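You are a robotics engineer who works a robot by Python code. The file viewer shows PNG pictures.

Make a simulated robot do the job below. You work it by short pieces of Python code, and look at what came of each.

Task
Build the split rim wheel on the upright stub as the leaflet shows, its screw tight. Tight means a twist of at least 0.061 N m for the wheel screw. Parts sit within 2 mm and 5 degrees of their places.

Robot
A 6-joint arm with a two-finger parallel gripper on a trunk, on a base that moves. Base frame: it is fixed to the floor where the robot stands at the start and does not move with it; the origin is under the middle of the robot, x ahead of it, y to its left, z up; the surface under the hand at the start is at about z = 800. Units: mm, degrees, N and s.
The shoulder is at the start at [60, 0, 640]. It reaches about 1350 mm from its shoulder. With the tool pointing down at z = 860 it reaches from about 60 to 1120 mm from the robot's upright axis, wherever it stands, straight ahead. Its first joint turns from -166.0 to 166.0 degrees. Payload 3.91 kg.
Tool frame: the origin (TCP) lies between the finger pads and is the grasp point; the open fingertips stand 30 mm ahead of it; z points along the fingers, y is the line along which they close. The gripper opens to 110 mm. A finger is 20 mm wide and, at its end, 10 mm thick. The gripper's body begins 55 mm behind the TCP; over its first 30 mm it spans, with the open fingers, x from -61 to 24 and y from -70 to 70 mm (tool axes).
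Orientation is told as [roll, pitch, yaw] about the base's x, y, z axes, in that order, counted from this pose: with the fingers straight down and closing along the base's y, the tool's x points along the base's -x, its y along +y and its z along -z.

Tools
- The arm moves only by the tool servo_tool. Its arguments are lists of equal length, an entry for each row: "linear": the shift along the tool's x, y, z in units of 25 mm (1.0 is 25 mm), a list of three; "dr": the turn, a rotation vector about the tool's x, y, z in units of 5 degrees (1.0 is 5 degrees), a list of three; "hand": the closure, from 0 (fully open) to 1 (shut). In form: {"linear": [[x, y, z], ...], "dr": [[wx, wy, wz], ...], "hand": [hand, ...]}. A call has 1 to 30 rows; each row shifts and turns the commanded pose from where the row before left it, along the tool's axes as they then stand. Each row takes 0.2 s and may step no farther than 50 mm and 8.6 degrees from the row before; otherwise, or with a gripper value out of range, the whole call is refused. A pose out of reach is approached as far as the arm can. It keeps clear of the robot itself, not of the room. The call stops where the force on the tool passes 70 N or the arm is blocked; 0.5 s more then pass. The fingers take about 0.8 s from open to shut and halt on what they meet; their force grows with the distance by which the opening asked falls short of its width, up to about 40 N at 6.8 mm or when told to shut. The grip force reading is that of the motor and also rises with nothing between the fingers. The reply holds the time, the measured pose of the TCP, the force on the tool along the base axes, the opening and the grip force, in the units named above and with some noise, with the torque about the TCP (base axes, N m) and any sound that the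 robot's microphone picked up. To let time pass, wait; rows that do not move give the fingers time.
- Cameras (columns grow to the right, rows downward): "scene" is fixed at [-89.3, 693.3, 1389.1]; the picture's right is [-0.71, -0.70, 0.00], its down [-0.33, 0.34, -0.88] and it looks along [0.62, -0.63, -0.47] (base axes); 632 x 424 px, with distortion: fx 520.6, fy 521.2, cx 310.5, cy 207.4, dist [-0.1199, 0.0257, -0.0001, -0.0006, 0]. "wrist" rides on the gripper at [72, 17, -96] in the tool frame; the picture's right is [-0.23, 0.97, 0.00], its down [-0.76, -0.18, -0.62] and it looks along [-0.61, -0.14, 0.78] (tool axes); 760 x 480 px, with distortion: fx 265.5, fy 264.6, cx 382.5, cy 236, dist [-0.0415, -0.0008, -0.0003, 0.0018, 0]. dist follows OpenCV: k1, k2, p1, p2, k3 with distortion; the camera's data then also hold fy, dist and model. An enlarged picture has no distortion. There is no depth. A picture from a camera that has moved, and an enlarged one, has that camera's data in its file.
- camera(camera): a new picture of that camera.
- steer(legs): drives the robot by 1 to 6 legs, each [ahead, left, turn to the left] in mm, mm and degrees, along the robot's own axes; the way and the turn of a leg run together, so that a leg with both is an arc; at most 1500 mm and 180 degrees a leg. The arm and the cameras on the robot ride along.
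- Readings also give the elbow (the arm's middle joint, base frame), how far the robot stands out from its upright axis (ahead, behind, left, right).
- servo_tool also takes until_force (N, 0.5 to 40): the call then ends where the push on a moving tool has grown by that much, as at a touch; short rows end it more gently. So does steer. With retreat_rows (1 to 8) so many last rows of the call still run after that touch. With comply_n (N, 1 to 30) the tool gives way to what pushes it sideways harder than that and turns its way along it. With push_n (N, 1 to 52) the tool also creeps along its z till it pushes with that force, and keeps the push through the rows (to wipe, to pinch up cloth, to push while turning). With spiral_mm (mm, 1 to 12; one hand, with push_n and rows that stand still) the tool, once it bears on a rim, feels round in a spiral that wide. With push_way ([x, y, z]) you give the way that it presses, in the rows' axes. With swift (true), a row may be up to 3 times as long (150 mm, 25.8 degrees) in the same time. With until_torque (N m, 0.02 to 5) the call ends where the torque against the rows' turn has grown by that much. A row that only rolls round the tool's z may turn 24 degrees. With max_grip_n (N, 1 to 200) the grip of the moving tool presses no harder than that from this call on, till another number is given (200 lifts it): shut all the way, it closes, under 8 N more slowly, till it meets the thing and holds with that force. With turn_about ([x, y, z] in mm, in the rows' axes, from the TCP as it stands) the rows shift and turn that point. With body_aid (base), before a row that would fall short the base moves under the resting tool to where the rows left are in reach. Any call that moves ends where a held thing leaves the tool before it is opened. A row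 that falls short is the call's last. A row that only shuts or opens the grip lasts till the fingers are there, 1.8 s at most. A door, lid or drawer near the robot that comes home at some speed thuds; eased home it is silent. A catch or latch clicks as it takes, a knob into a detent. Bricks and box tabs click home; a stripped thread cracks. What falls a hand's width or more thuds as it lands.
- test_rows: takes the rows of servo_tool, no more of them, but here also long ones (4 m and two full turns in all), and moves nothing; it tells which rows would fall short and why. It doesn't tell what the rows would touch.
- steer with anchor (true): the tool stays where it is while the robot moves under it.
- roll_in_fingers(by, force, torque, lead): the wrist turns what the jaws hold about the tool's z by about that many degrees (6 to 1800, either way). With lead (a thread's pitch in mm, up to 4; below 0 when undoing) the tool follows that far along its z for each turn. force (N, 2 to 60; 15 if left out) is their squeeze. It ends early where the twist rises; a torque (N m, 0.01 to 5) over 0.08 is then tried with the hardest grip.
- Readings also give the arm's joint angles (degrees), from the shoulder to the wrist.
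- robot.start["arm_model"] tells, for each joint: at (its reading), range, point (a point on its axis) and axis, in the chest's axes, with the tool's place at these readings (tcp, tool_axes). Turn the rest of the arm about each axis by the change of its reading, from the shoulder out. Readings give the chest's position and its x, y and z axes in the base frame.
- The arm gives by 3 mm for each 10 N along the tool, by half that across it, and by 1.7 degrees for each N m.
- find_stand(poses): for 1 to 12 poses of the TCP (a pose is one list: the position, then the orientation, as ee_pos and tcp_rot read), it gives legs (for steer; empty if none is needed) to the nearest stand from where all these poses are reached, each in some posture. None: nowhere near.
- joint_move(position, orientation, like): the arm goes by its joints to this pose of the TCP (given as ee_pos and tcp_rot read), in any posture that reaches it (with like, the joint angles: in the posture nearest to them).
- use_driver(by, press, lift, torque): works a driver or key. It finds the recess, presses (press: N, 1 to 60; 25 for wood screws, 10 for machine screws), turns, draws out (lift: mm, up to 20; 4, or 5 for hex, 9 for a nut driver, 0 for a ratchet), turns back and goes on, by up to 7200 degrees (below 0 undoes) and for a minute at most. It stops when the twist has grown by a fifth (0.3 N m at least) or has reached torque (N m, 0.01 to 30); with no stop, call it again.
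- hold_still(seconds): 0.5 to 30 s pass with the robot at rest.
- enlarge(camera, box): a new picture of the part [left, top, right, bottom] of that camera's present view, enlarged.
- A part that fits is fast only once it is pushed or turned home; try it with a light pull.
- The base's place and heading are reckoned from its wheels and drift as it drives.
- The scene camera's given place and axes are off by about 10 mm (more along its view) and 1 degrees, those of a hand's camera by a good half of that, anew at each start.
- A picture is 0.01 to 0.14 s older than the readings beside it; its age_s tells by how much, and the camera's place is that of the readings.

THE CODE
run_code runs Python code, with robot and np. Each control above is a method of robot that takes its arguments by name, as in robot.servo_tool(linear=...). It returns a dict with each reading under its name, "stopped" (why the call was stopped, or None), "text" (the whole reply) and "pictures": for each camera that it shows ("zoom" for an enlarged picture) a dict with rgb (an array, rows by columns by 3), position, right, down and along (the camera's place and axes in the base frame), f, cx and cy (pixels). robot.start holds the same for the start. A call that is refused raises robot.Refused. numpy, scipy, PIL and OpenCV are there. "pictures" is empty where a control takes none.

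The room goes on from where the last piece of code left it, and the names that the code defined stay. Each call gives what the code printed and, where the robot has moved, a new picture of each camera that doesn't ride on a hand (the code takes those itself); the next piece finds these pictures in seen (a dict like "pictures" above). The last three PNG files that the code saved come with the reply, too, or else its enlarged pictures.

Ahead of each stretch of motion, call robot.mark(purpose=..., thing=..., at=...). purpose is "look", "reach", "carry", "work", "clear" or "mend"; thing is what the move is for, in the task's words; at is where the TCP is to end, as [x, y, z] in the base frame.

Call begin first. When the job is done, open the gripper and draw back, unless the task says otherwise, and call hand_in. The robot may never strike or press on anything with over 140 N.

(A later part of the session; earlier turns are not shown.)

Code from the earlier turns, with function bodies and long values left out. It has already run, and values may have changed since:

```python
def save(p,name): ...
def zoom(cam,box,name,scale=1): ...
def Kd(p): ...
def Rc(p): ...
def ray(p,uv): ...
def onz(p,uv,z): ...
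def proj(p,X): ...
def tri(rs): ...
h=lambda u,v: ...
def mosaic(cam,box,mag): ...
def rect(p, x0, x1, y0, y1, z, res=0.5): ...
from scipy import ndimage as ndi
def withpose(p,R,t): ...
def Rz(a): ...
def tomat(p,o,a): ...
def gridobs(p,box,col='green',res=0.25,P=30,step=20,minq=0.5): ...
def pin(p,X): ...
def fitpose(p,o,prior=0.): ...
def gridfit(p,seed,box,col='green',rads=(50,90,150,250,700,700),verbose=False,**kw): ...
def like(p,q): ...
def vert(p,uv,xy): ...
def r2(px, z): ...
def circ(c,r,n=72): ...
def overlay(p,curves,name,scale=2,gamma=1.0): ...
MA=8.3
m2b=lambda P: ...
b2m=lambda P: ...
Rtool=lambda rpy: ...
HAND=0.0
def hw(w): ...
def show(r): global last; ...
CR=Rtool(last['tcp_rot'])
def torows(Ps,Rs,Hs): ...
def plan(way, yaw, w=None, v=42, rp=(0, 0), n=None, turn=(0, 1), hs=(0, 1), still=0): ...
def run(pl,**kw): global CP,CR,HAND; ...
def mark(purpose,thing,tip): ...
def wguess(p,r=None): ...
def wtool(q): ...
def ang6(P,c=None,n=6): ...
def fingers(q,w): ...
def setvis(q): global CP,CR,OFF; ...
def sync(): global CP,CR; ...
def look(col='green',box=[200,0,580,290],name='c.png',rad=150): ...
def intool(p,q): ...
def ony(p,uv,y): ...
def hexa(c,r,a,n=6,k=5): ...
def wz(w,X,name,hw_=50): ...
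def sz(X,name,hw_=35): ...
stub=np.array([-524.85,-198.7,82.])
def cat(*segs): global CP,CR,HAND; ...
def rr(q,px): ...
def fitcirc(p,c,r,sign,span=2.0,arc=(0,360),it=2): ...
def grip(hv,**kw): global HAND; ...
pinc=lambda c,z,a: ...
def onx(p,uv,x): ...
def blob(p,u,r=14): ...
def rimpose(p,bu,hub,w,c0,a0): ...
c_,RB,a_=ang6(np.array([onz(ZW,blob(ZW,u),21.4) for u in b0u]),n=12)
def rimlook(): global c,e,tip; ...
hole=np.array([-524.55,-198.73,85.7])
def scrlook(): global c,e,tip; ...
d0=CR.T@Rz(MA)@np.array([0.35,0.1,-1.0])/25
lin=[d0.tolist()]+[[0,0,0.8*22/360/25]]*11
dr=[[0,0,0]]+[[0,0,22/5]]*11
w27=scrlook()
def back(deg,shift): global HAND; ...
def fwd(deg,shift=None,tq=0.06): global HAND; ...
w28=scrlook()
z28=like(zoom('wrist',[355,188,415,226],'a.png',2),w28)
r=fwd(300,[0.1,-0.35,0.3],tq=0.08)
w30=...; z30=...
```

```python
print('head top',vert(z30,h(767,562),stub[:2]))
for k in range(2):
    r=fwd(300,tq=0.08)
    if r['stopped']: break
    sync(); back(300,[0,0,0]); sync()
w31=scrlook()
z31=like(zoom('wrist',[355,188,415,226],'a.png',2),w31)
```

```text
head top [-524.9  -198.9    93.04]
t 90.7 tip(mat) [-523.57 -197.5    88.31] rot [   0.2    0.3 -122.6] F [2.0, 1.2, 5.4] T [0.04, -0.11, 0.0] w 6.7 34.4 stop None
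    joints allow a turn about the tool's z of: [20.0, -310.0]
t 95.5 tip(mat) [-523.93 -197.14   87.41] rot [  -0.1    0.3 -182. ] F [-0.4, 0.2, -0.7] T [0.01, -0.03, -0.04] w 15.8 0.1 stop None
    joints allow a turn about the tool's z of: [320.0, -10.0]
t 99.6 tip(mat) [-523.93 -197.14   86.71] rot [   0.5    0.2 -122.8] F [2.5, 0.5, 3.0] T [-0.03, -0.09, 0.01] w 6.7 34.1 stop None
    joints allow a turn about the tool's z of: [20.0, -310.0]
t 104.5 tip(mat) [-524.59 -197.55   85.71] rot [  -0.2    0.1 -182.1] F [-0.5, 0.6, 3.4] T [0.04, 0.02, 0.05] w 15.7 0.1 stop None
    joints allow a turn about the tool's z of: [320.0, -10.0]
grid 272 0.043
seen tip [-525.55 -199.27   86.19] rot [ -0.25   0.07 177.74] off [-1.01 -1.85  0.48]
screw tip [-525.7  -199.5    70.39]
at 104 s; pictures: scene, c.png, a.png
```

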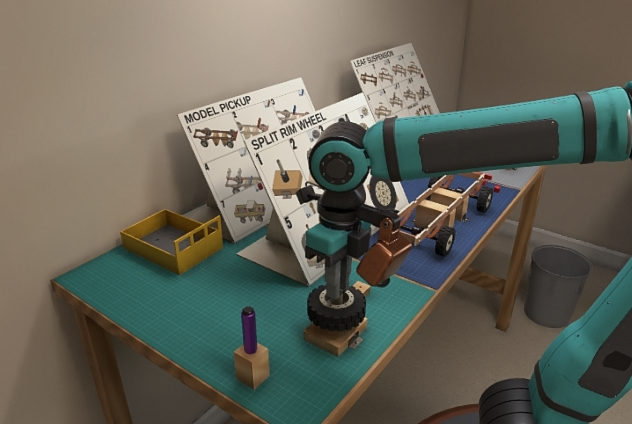

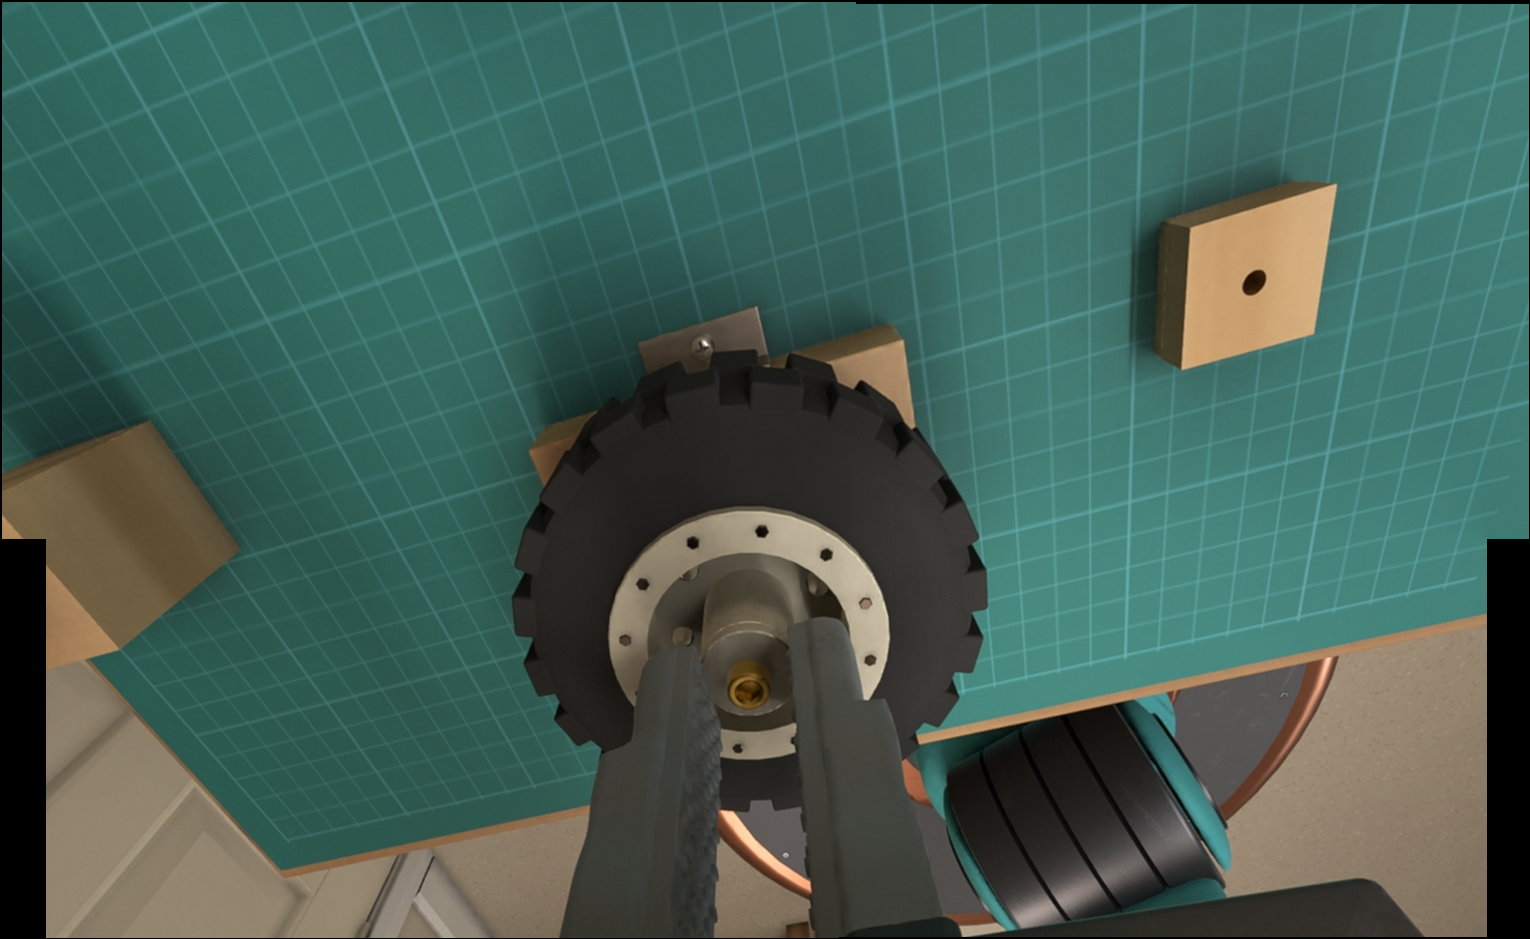

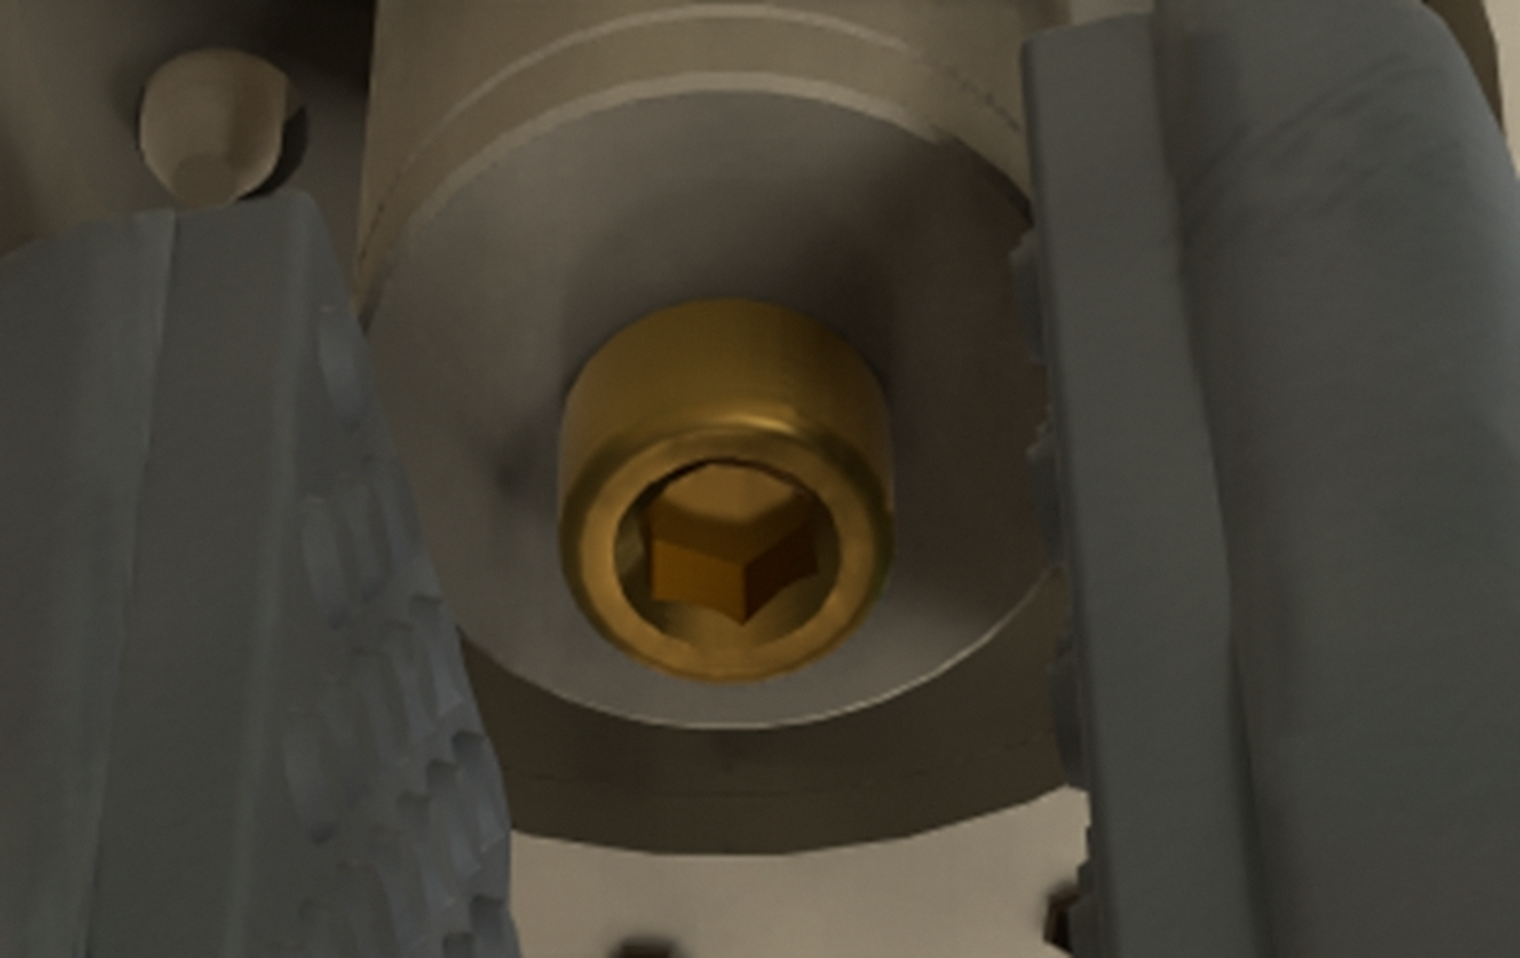

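```python
print('head top',vert(z31,h(727,555),stub[:2]))
def boltang(p,z=76.4):
    g=np.asarray(p['rgb'],float).sum(2); best=[]
    def sc_(x):
        a=np.radians(x[2]+30*np.arange(12)); C=np.c_[x[0]+RB*np.cos(a),x[1]+RB*np.sin(a),np.full(12,z)]
        o=np.array([[0,0,0]]+[[.7*np.cos(t),.7*np.sin(t),0] for t in np.arange(6)*np.pi/3]); o2=np.array([[1.9*np.cos(t),1.9*np.sin(t),0] for t in np.arange(8)*np.pi/4])
        f=lambda O:(lambda uv:ndi.map_coordinates(g,[uv[:,1],uv[:,0]],order=1,mode='nearest').mean())(proj(p,(C[:,None]+O[None]).reshape(-1,3)))
        return f(o)-f(o2)
    from scipy.optimize import minimize
    a0=min(np.arange(-15,15,.5),key=lambda a:sc_([stub[0],stub[1],a]))
    x0=np.array([stub[0],stub[1],a0]); return minimize(sc_,x0,method='Nelder-Mead',options=dict(initial_simplex=np.r_[[x0],x0+np.eye(3)*.4])).x
print('before',boltang(w30),'now',boltang(w31))
zz=wz(w31,[*stub[:2],72],'a.png',62); overlay(zz,[pinc(stub,63.1,30),pinc(stub,63.1,35),pinc(stub,63.1,25)],'a.png',2,.7)
```

```text
head top [-524.91 -198.92   91.62]
before [-524.85 -198.47    0.56] now [-524.56 -198.8     9.29]
at 104 s; pictures: a.png
```

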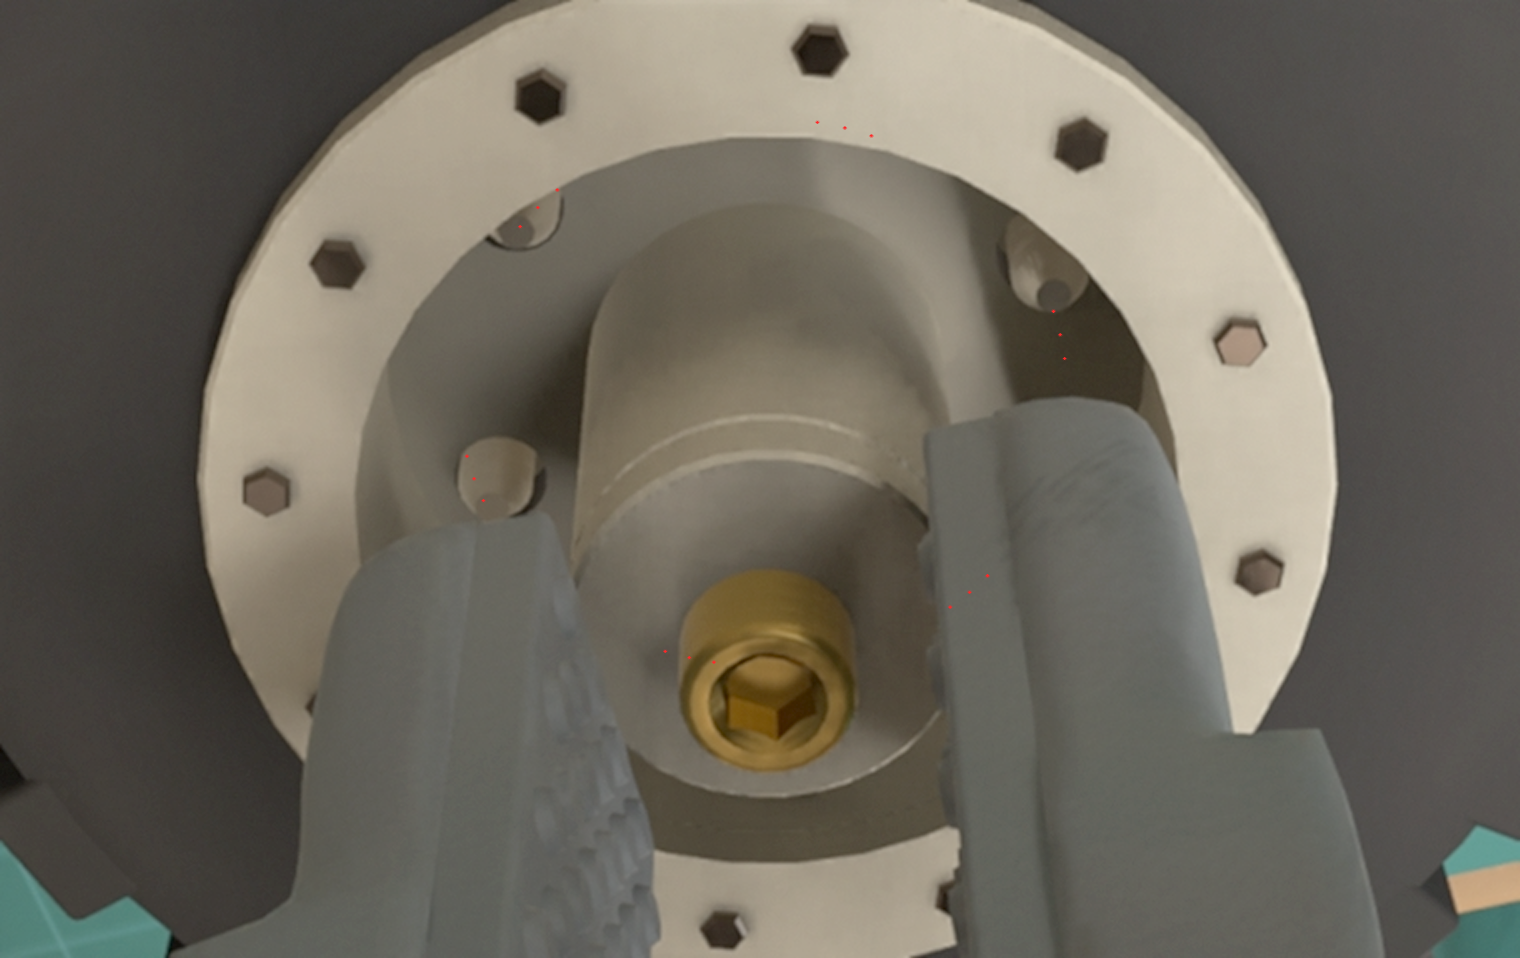

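```python
mark('mend','outer rim half',(hole[0],hole[1],86.2))
r=show(robot.servo_tool(linear=[[0,0,0]]*4,dr=[[0,0,10.5/4/5]]*4,hand=[HAND]*4))
w32=scrlook(); print(boltang(w32))
zz=wz(w32,[*stub[:2],72],'a.png',62); overlay(zz,[pinc(stub,63.1,30),pinc(stub,63.1,35),pinc(stub,63.1,25)],'a.png',2,.7)
```

```text
t 105.8 tip(mat) [-523.29 -197.64   86.31] rot [  0.    0.  167.5] F [0.1, 0.1, 0.2] T [0.0, 0.0, -0.02] w 15.6 0.0 stop None
    joints allow a turn about the tool's z of: [310.0, -20.0]
grid 274 0.041
seen tip [-525.02 -198.59   86.24] rot [  0.03   0.05 167.45] off [-1.75 -0.92 -0.07]
screw tip [-525.23 -198.87   70.45]
[-524.42 -198.76    7.97]
at 106 s; pictures: scene, c.png, a.png
```

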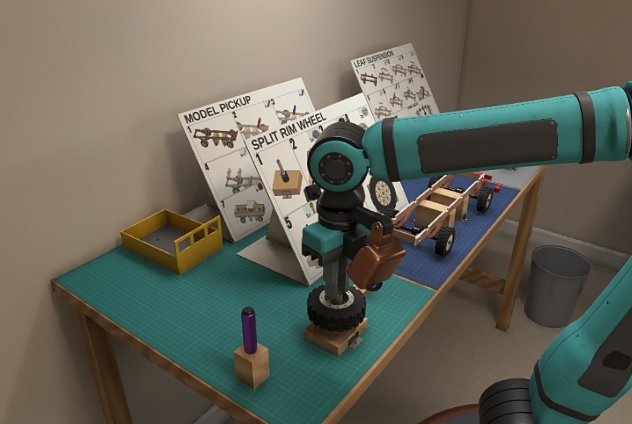

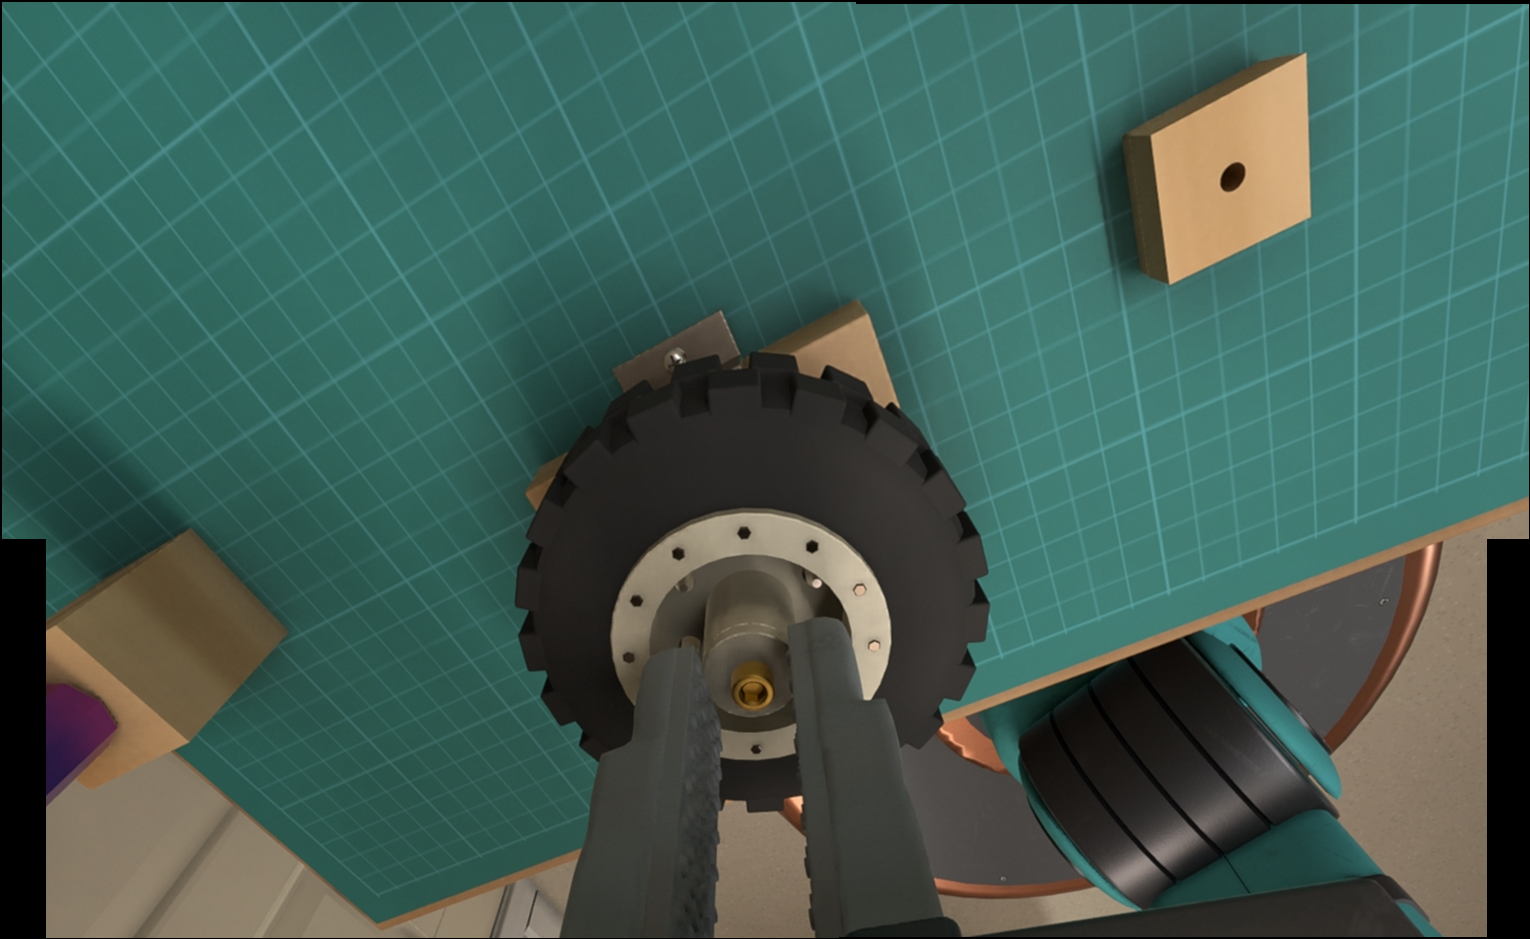

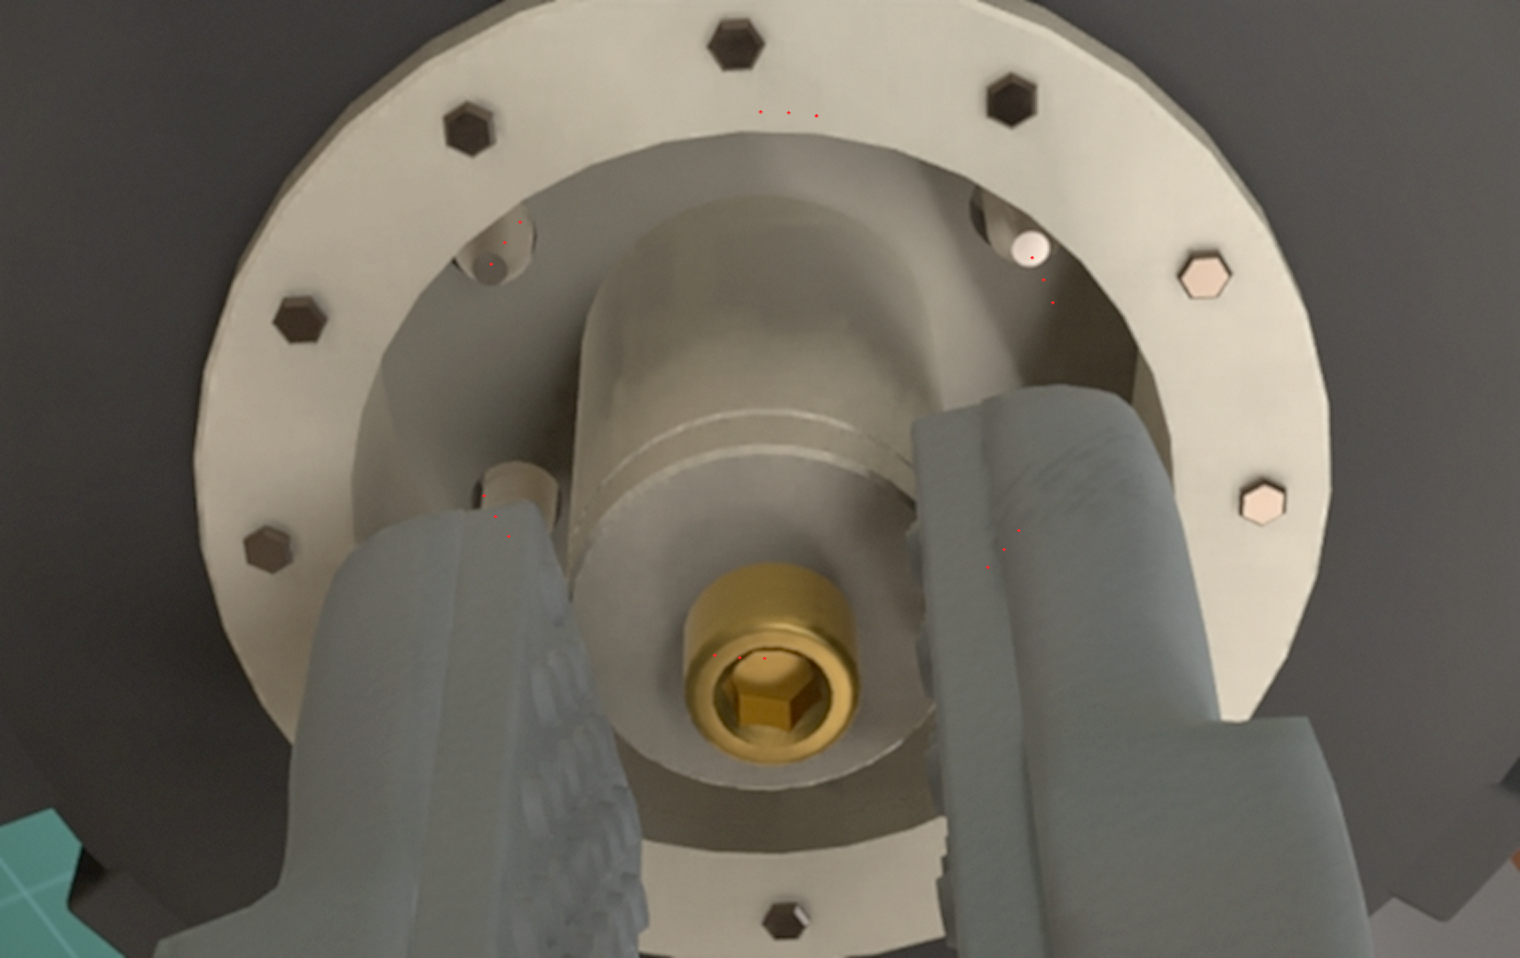

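```python
r=show(robot.servo_tool(linear=[[0,0,1.8/25],[0,0,0]]+[[0,0,0]]*4,dr=[[0,0,0]]*2+[[0,0,9.7/4/5]]*4,hand=[HAND]*6))
w33=scrlook(); print(boltang(w33))
zz=wz(w33,[*stub[:2],72],'a.png',62); overlay(zz,[pinc(stub,63.1,30),pinc(stub,63.1,35),pinc(stub,63.1,25)],'a.png',2,.7)
```

```text
t 107.4 tip(mat) [-523.16 -197.46   86.21] rot [  0.    0.  157.9] F [-0.4, -0.5, 3.9] T [-0.04, -0.01, -0.01] w 15.7 0.8 stop None
    joints allow a turn about the tool's z of: [300.0, -30.0]
grid 283 0.041
seen tip [-524.8  -198.29   86.15] rot [  0.04   0.08 157.99] off [-1.67 -0.8  -0.06]
screw tip [-525.04 -198.54   70.35]
[-524.47 -198.77    7.04]
at 107 s; pictures: scene, c.png, a.png
```

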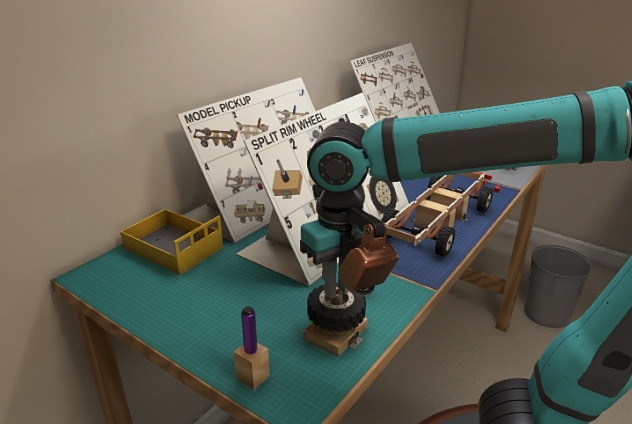

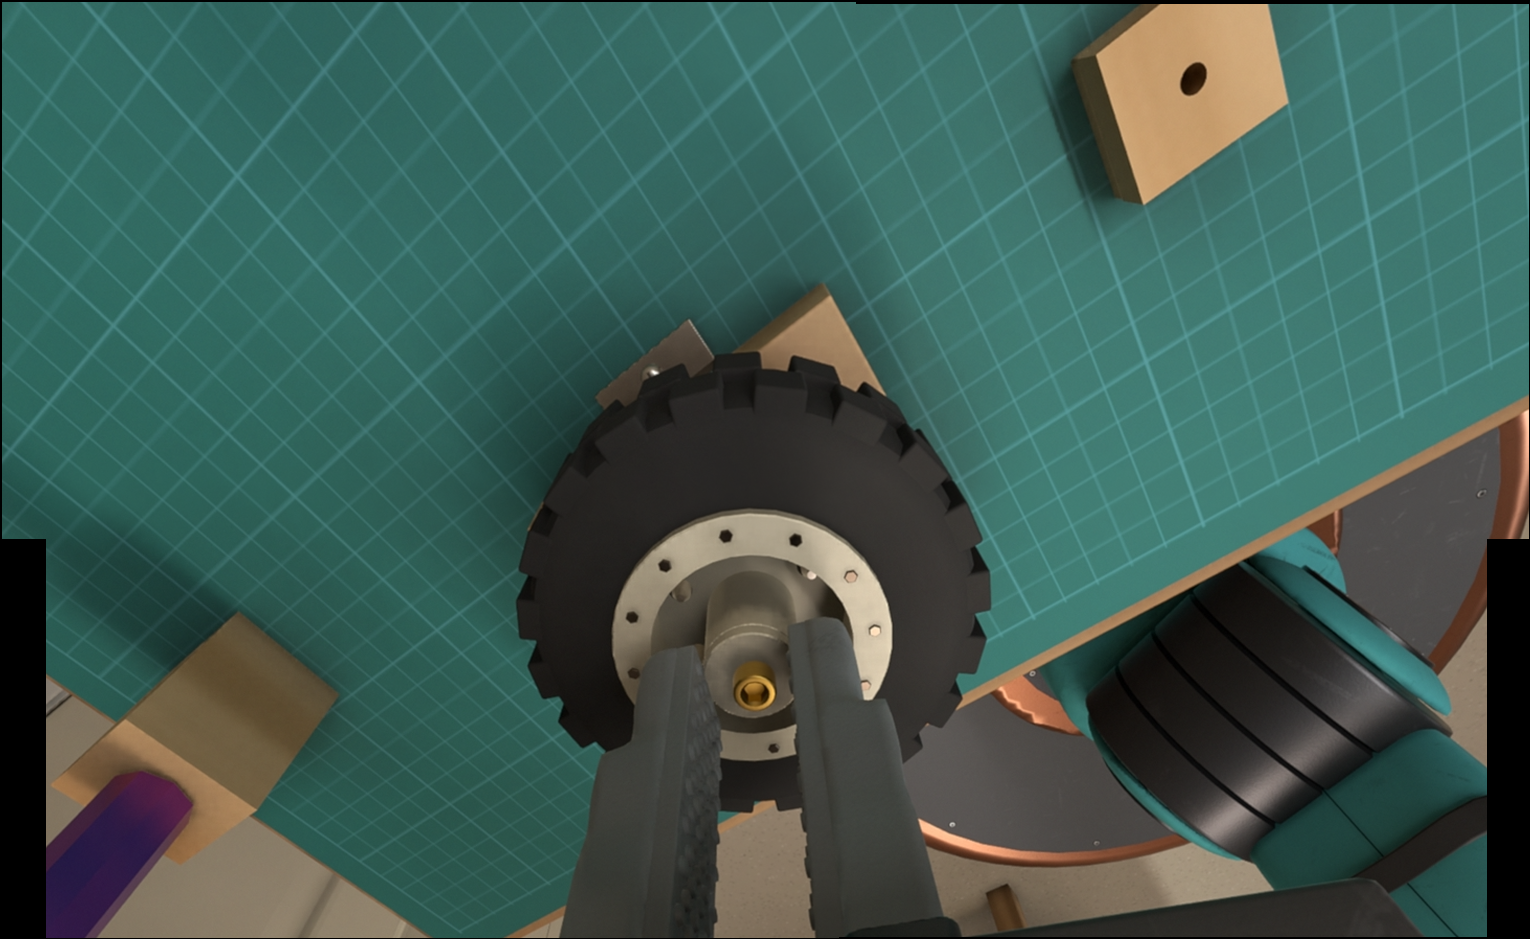

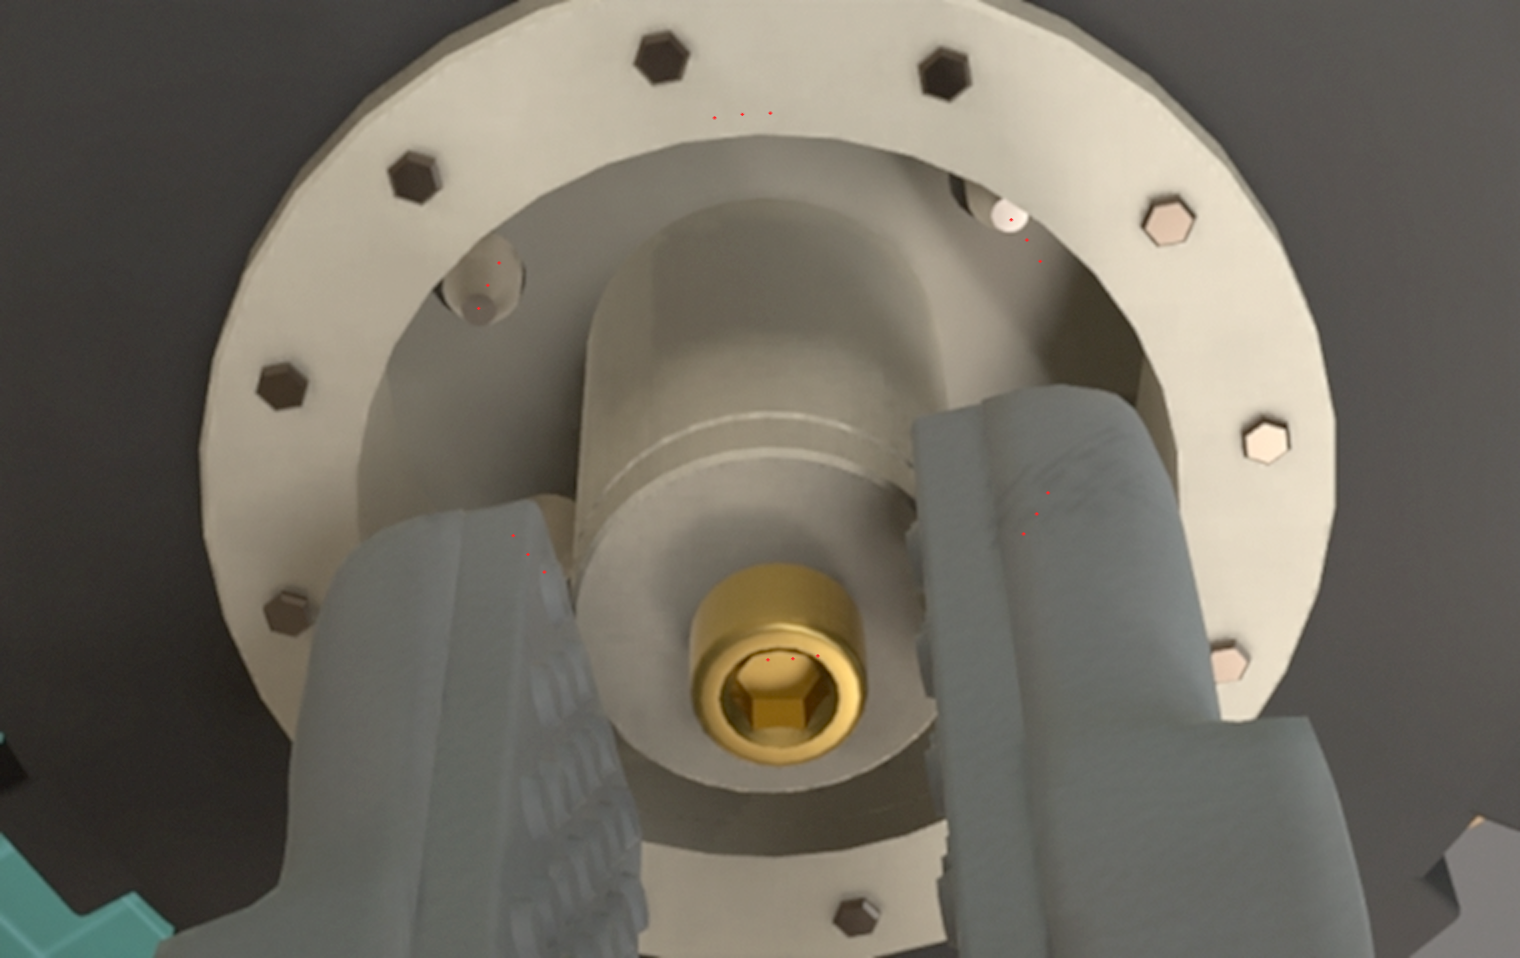

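```python
mark('mend','outer rim half',(hole[0],hole[1],79))
d=CR.T@Rz(MA)@np.array([0.3,-0.3,0])/25
Z0=[0,0,0]; ho=hw(27)
r=show(robot.servo_tool(linear=[[0,0,-2/25],Z0,[d[0],d[1],3.7/25],[0,0,3.7/25]],dr=[Z0]*4,hand=[ho]*4))
HAND=1.0
r=show(robot.servo_tool(linear=[Z0]*4,dr=[Z0]+[[0,0,8.3/3/5]]*3,hand=[1.0]*4,max_grip_n=20))
w34=scrlook(); print(boltang(w34))
zz=wz(w34,[*stub[:2],72],'a.png',62); overlay(zz,[pinc(stub,63.1,30),pinc(stub,63.1,35),pinc(stub,63.1,25)],'a.png',2,.7)
```

```text
t 108.8 tip(mat) [-523.23 -197.24   79.41] rot [  0.   -0.1 157.5] F [-0.2, -0.6, -0.3] T [-0.04, 0.05, -0.02] w 26.8 0.0 stop None
    joints allow a turn about the tool's z of: [300.0, -30.0]
t 110.5 tip(mat) [-523.69 -197.58   79.31] rot [ -0.3   0.  149.6] F [2.0, 1.3, 2.4] T [0.04, -0.06, 0.02] w 18.2 18.2 stop None
    joints allow a turn about the tool's z of: [290.0, -40.0]
grid 273 0.039
seen tip [-525.05 -199.38   79.65] rot [ -0.36   0.06 149.56] off [-1.49 -1.94  0.34]
screw tip [-525.28 -199.48   63.85]
[-525.12 -199.53   -0.91]
at 111 s; pictures: scene, c.png, a.png
```

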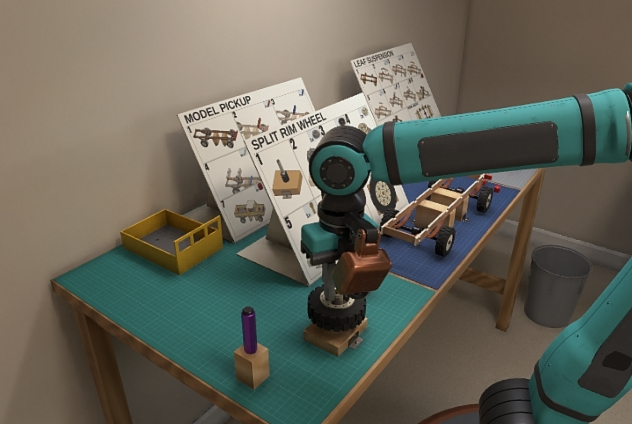

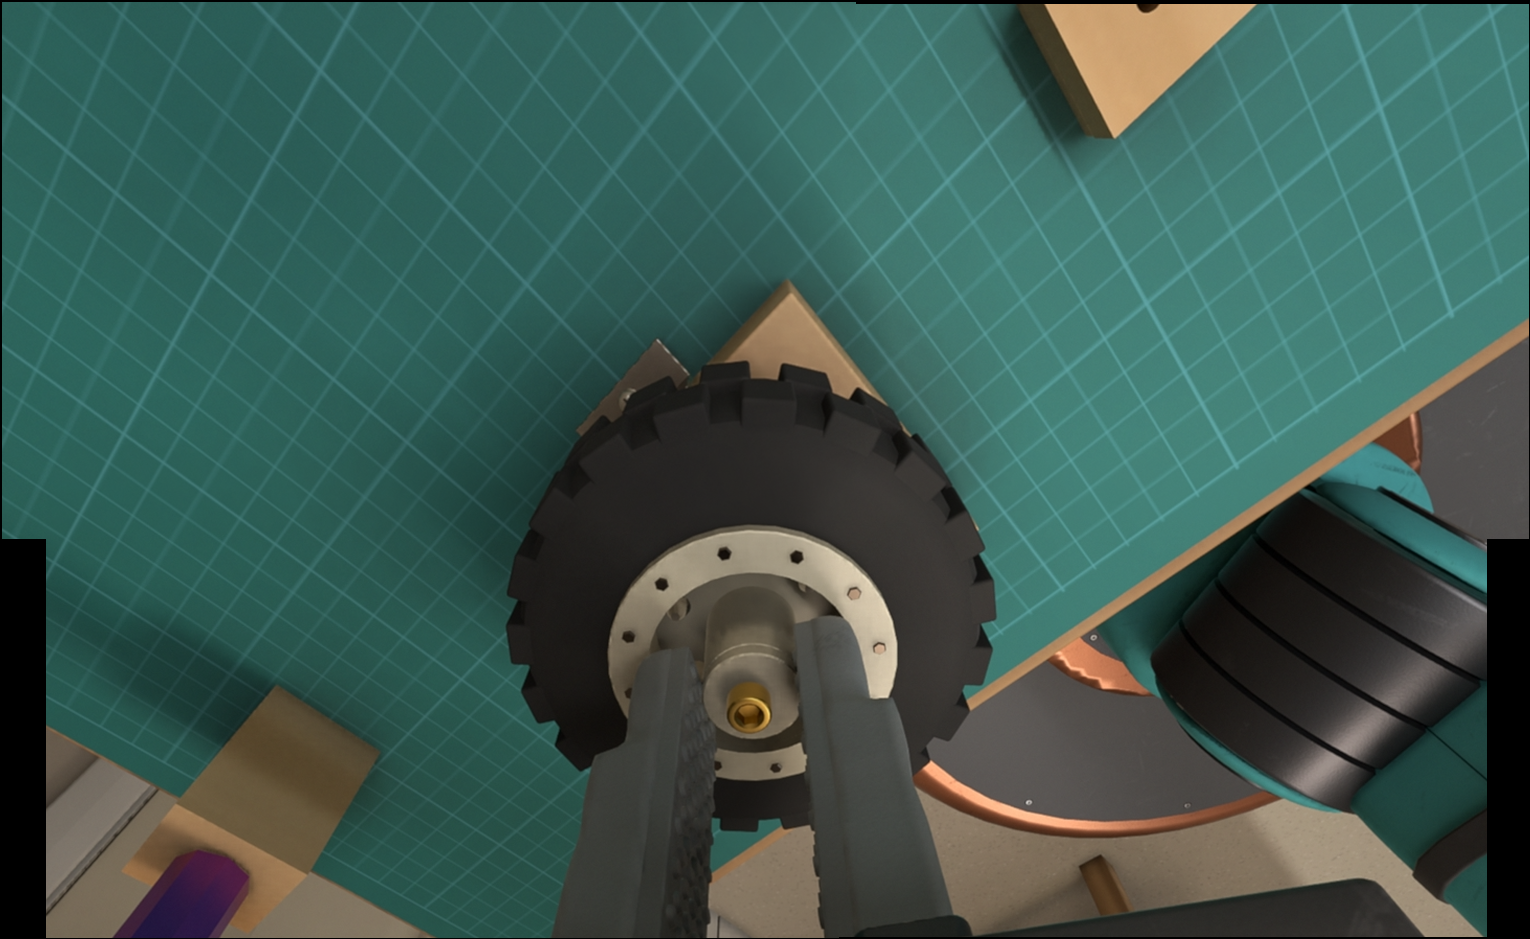

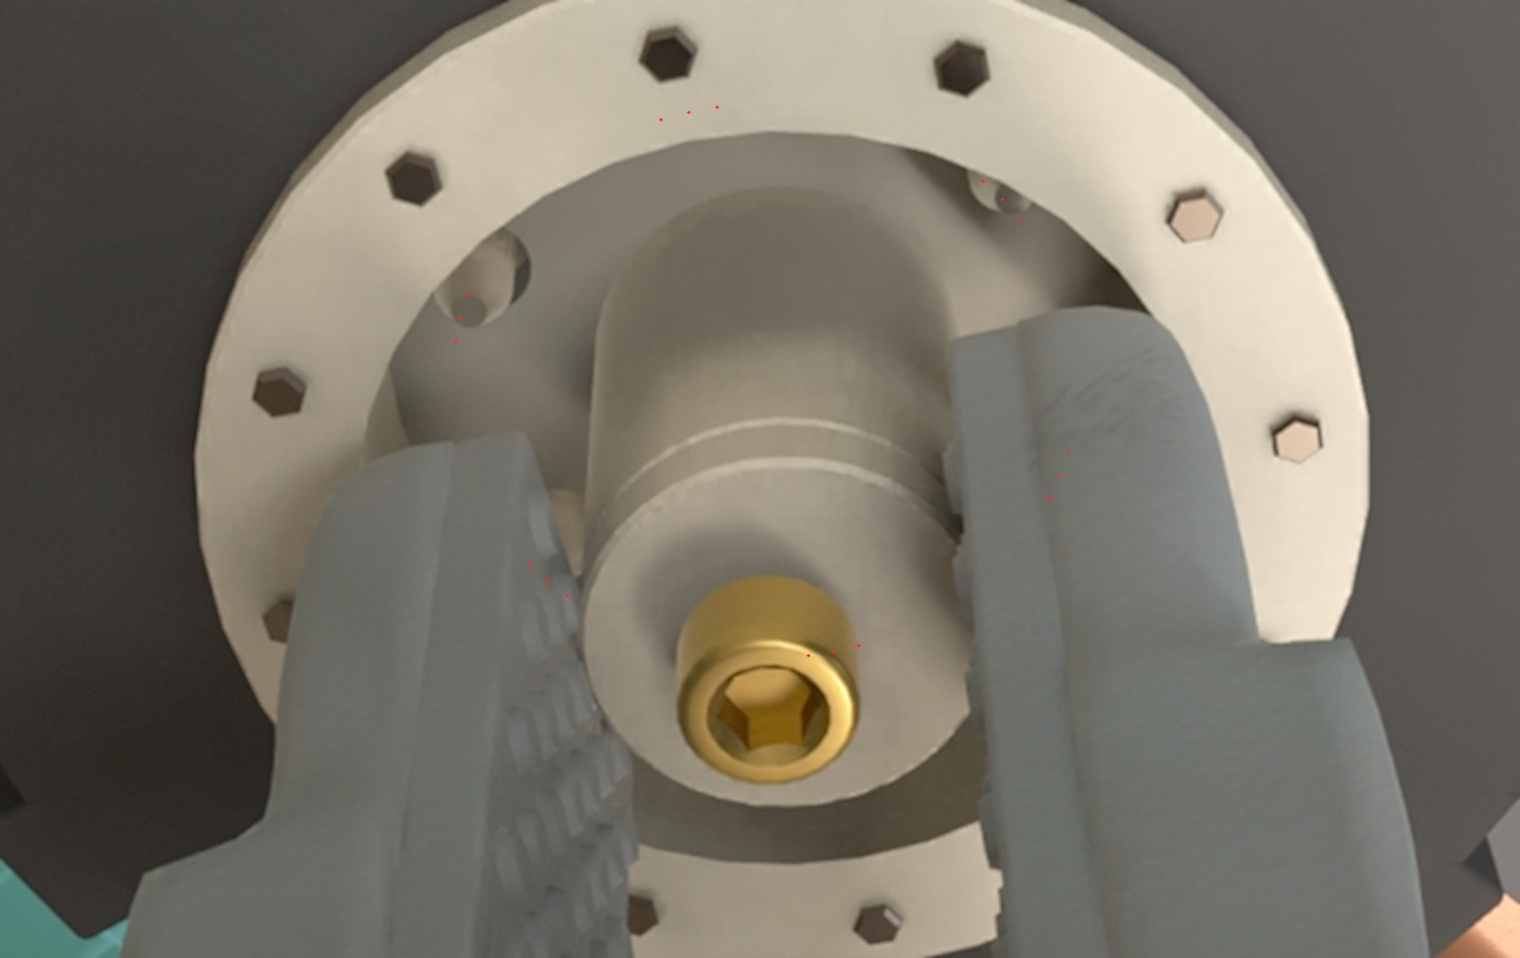

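```python
mark('reach','wheel screw',(stub[0],stub[1],88.2))
d=CR.T@Rz(MA)@np.array([0.3,0.4,0])/25
r=show(robot.servo_tool(linear=[Z0,[d[0],d[1],4.5/25],[0,0,4.4/25],Z0,Z0],dr=[Z0]+[[0,0,-7/5]]*4,hand=[ho,ho,ho,ho,hw(20)],max_grip_n=30)); HAND=hw(20)
w35=scrlook(); print(boltang(w35))
z35=like(zoom('wrist',[355,188,415,226],'a.png',2),w35)
```

```text
t 112.9 tip(mat) [-523.41 -199.85   75.91] rot [   0.1    0.1 -183.2] F [-2.6, -1.5, 16.0] T [-0.1, 0.02, -0.29] w 20.3 0.2 stop None
    joints allow a turn about the tool's z of: [320.0, -10.0]
grid 257 0.045
seen tip [-525.62 -199.44   76.15] rot [  0.03   0.16 176.83] off [-2.3   0.42  0.24]
screw tip [-525.76 -199.75   60.35]
[-524.75 -198.77   12.21]
at 113 s; pictures: scene, c.png, a.png
```

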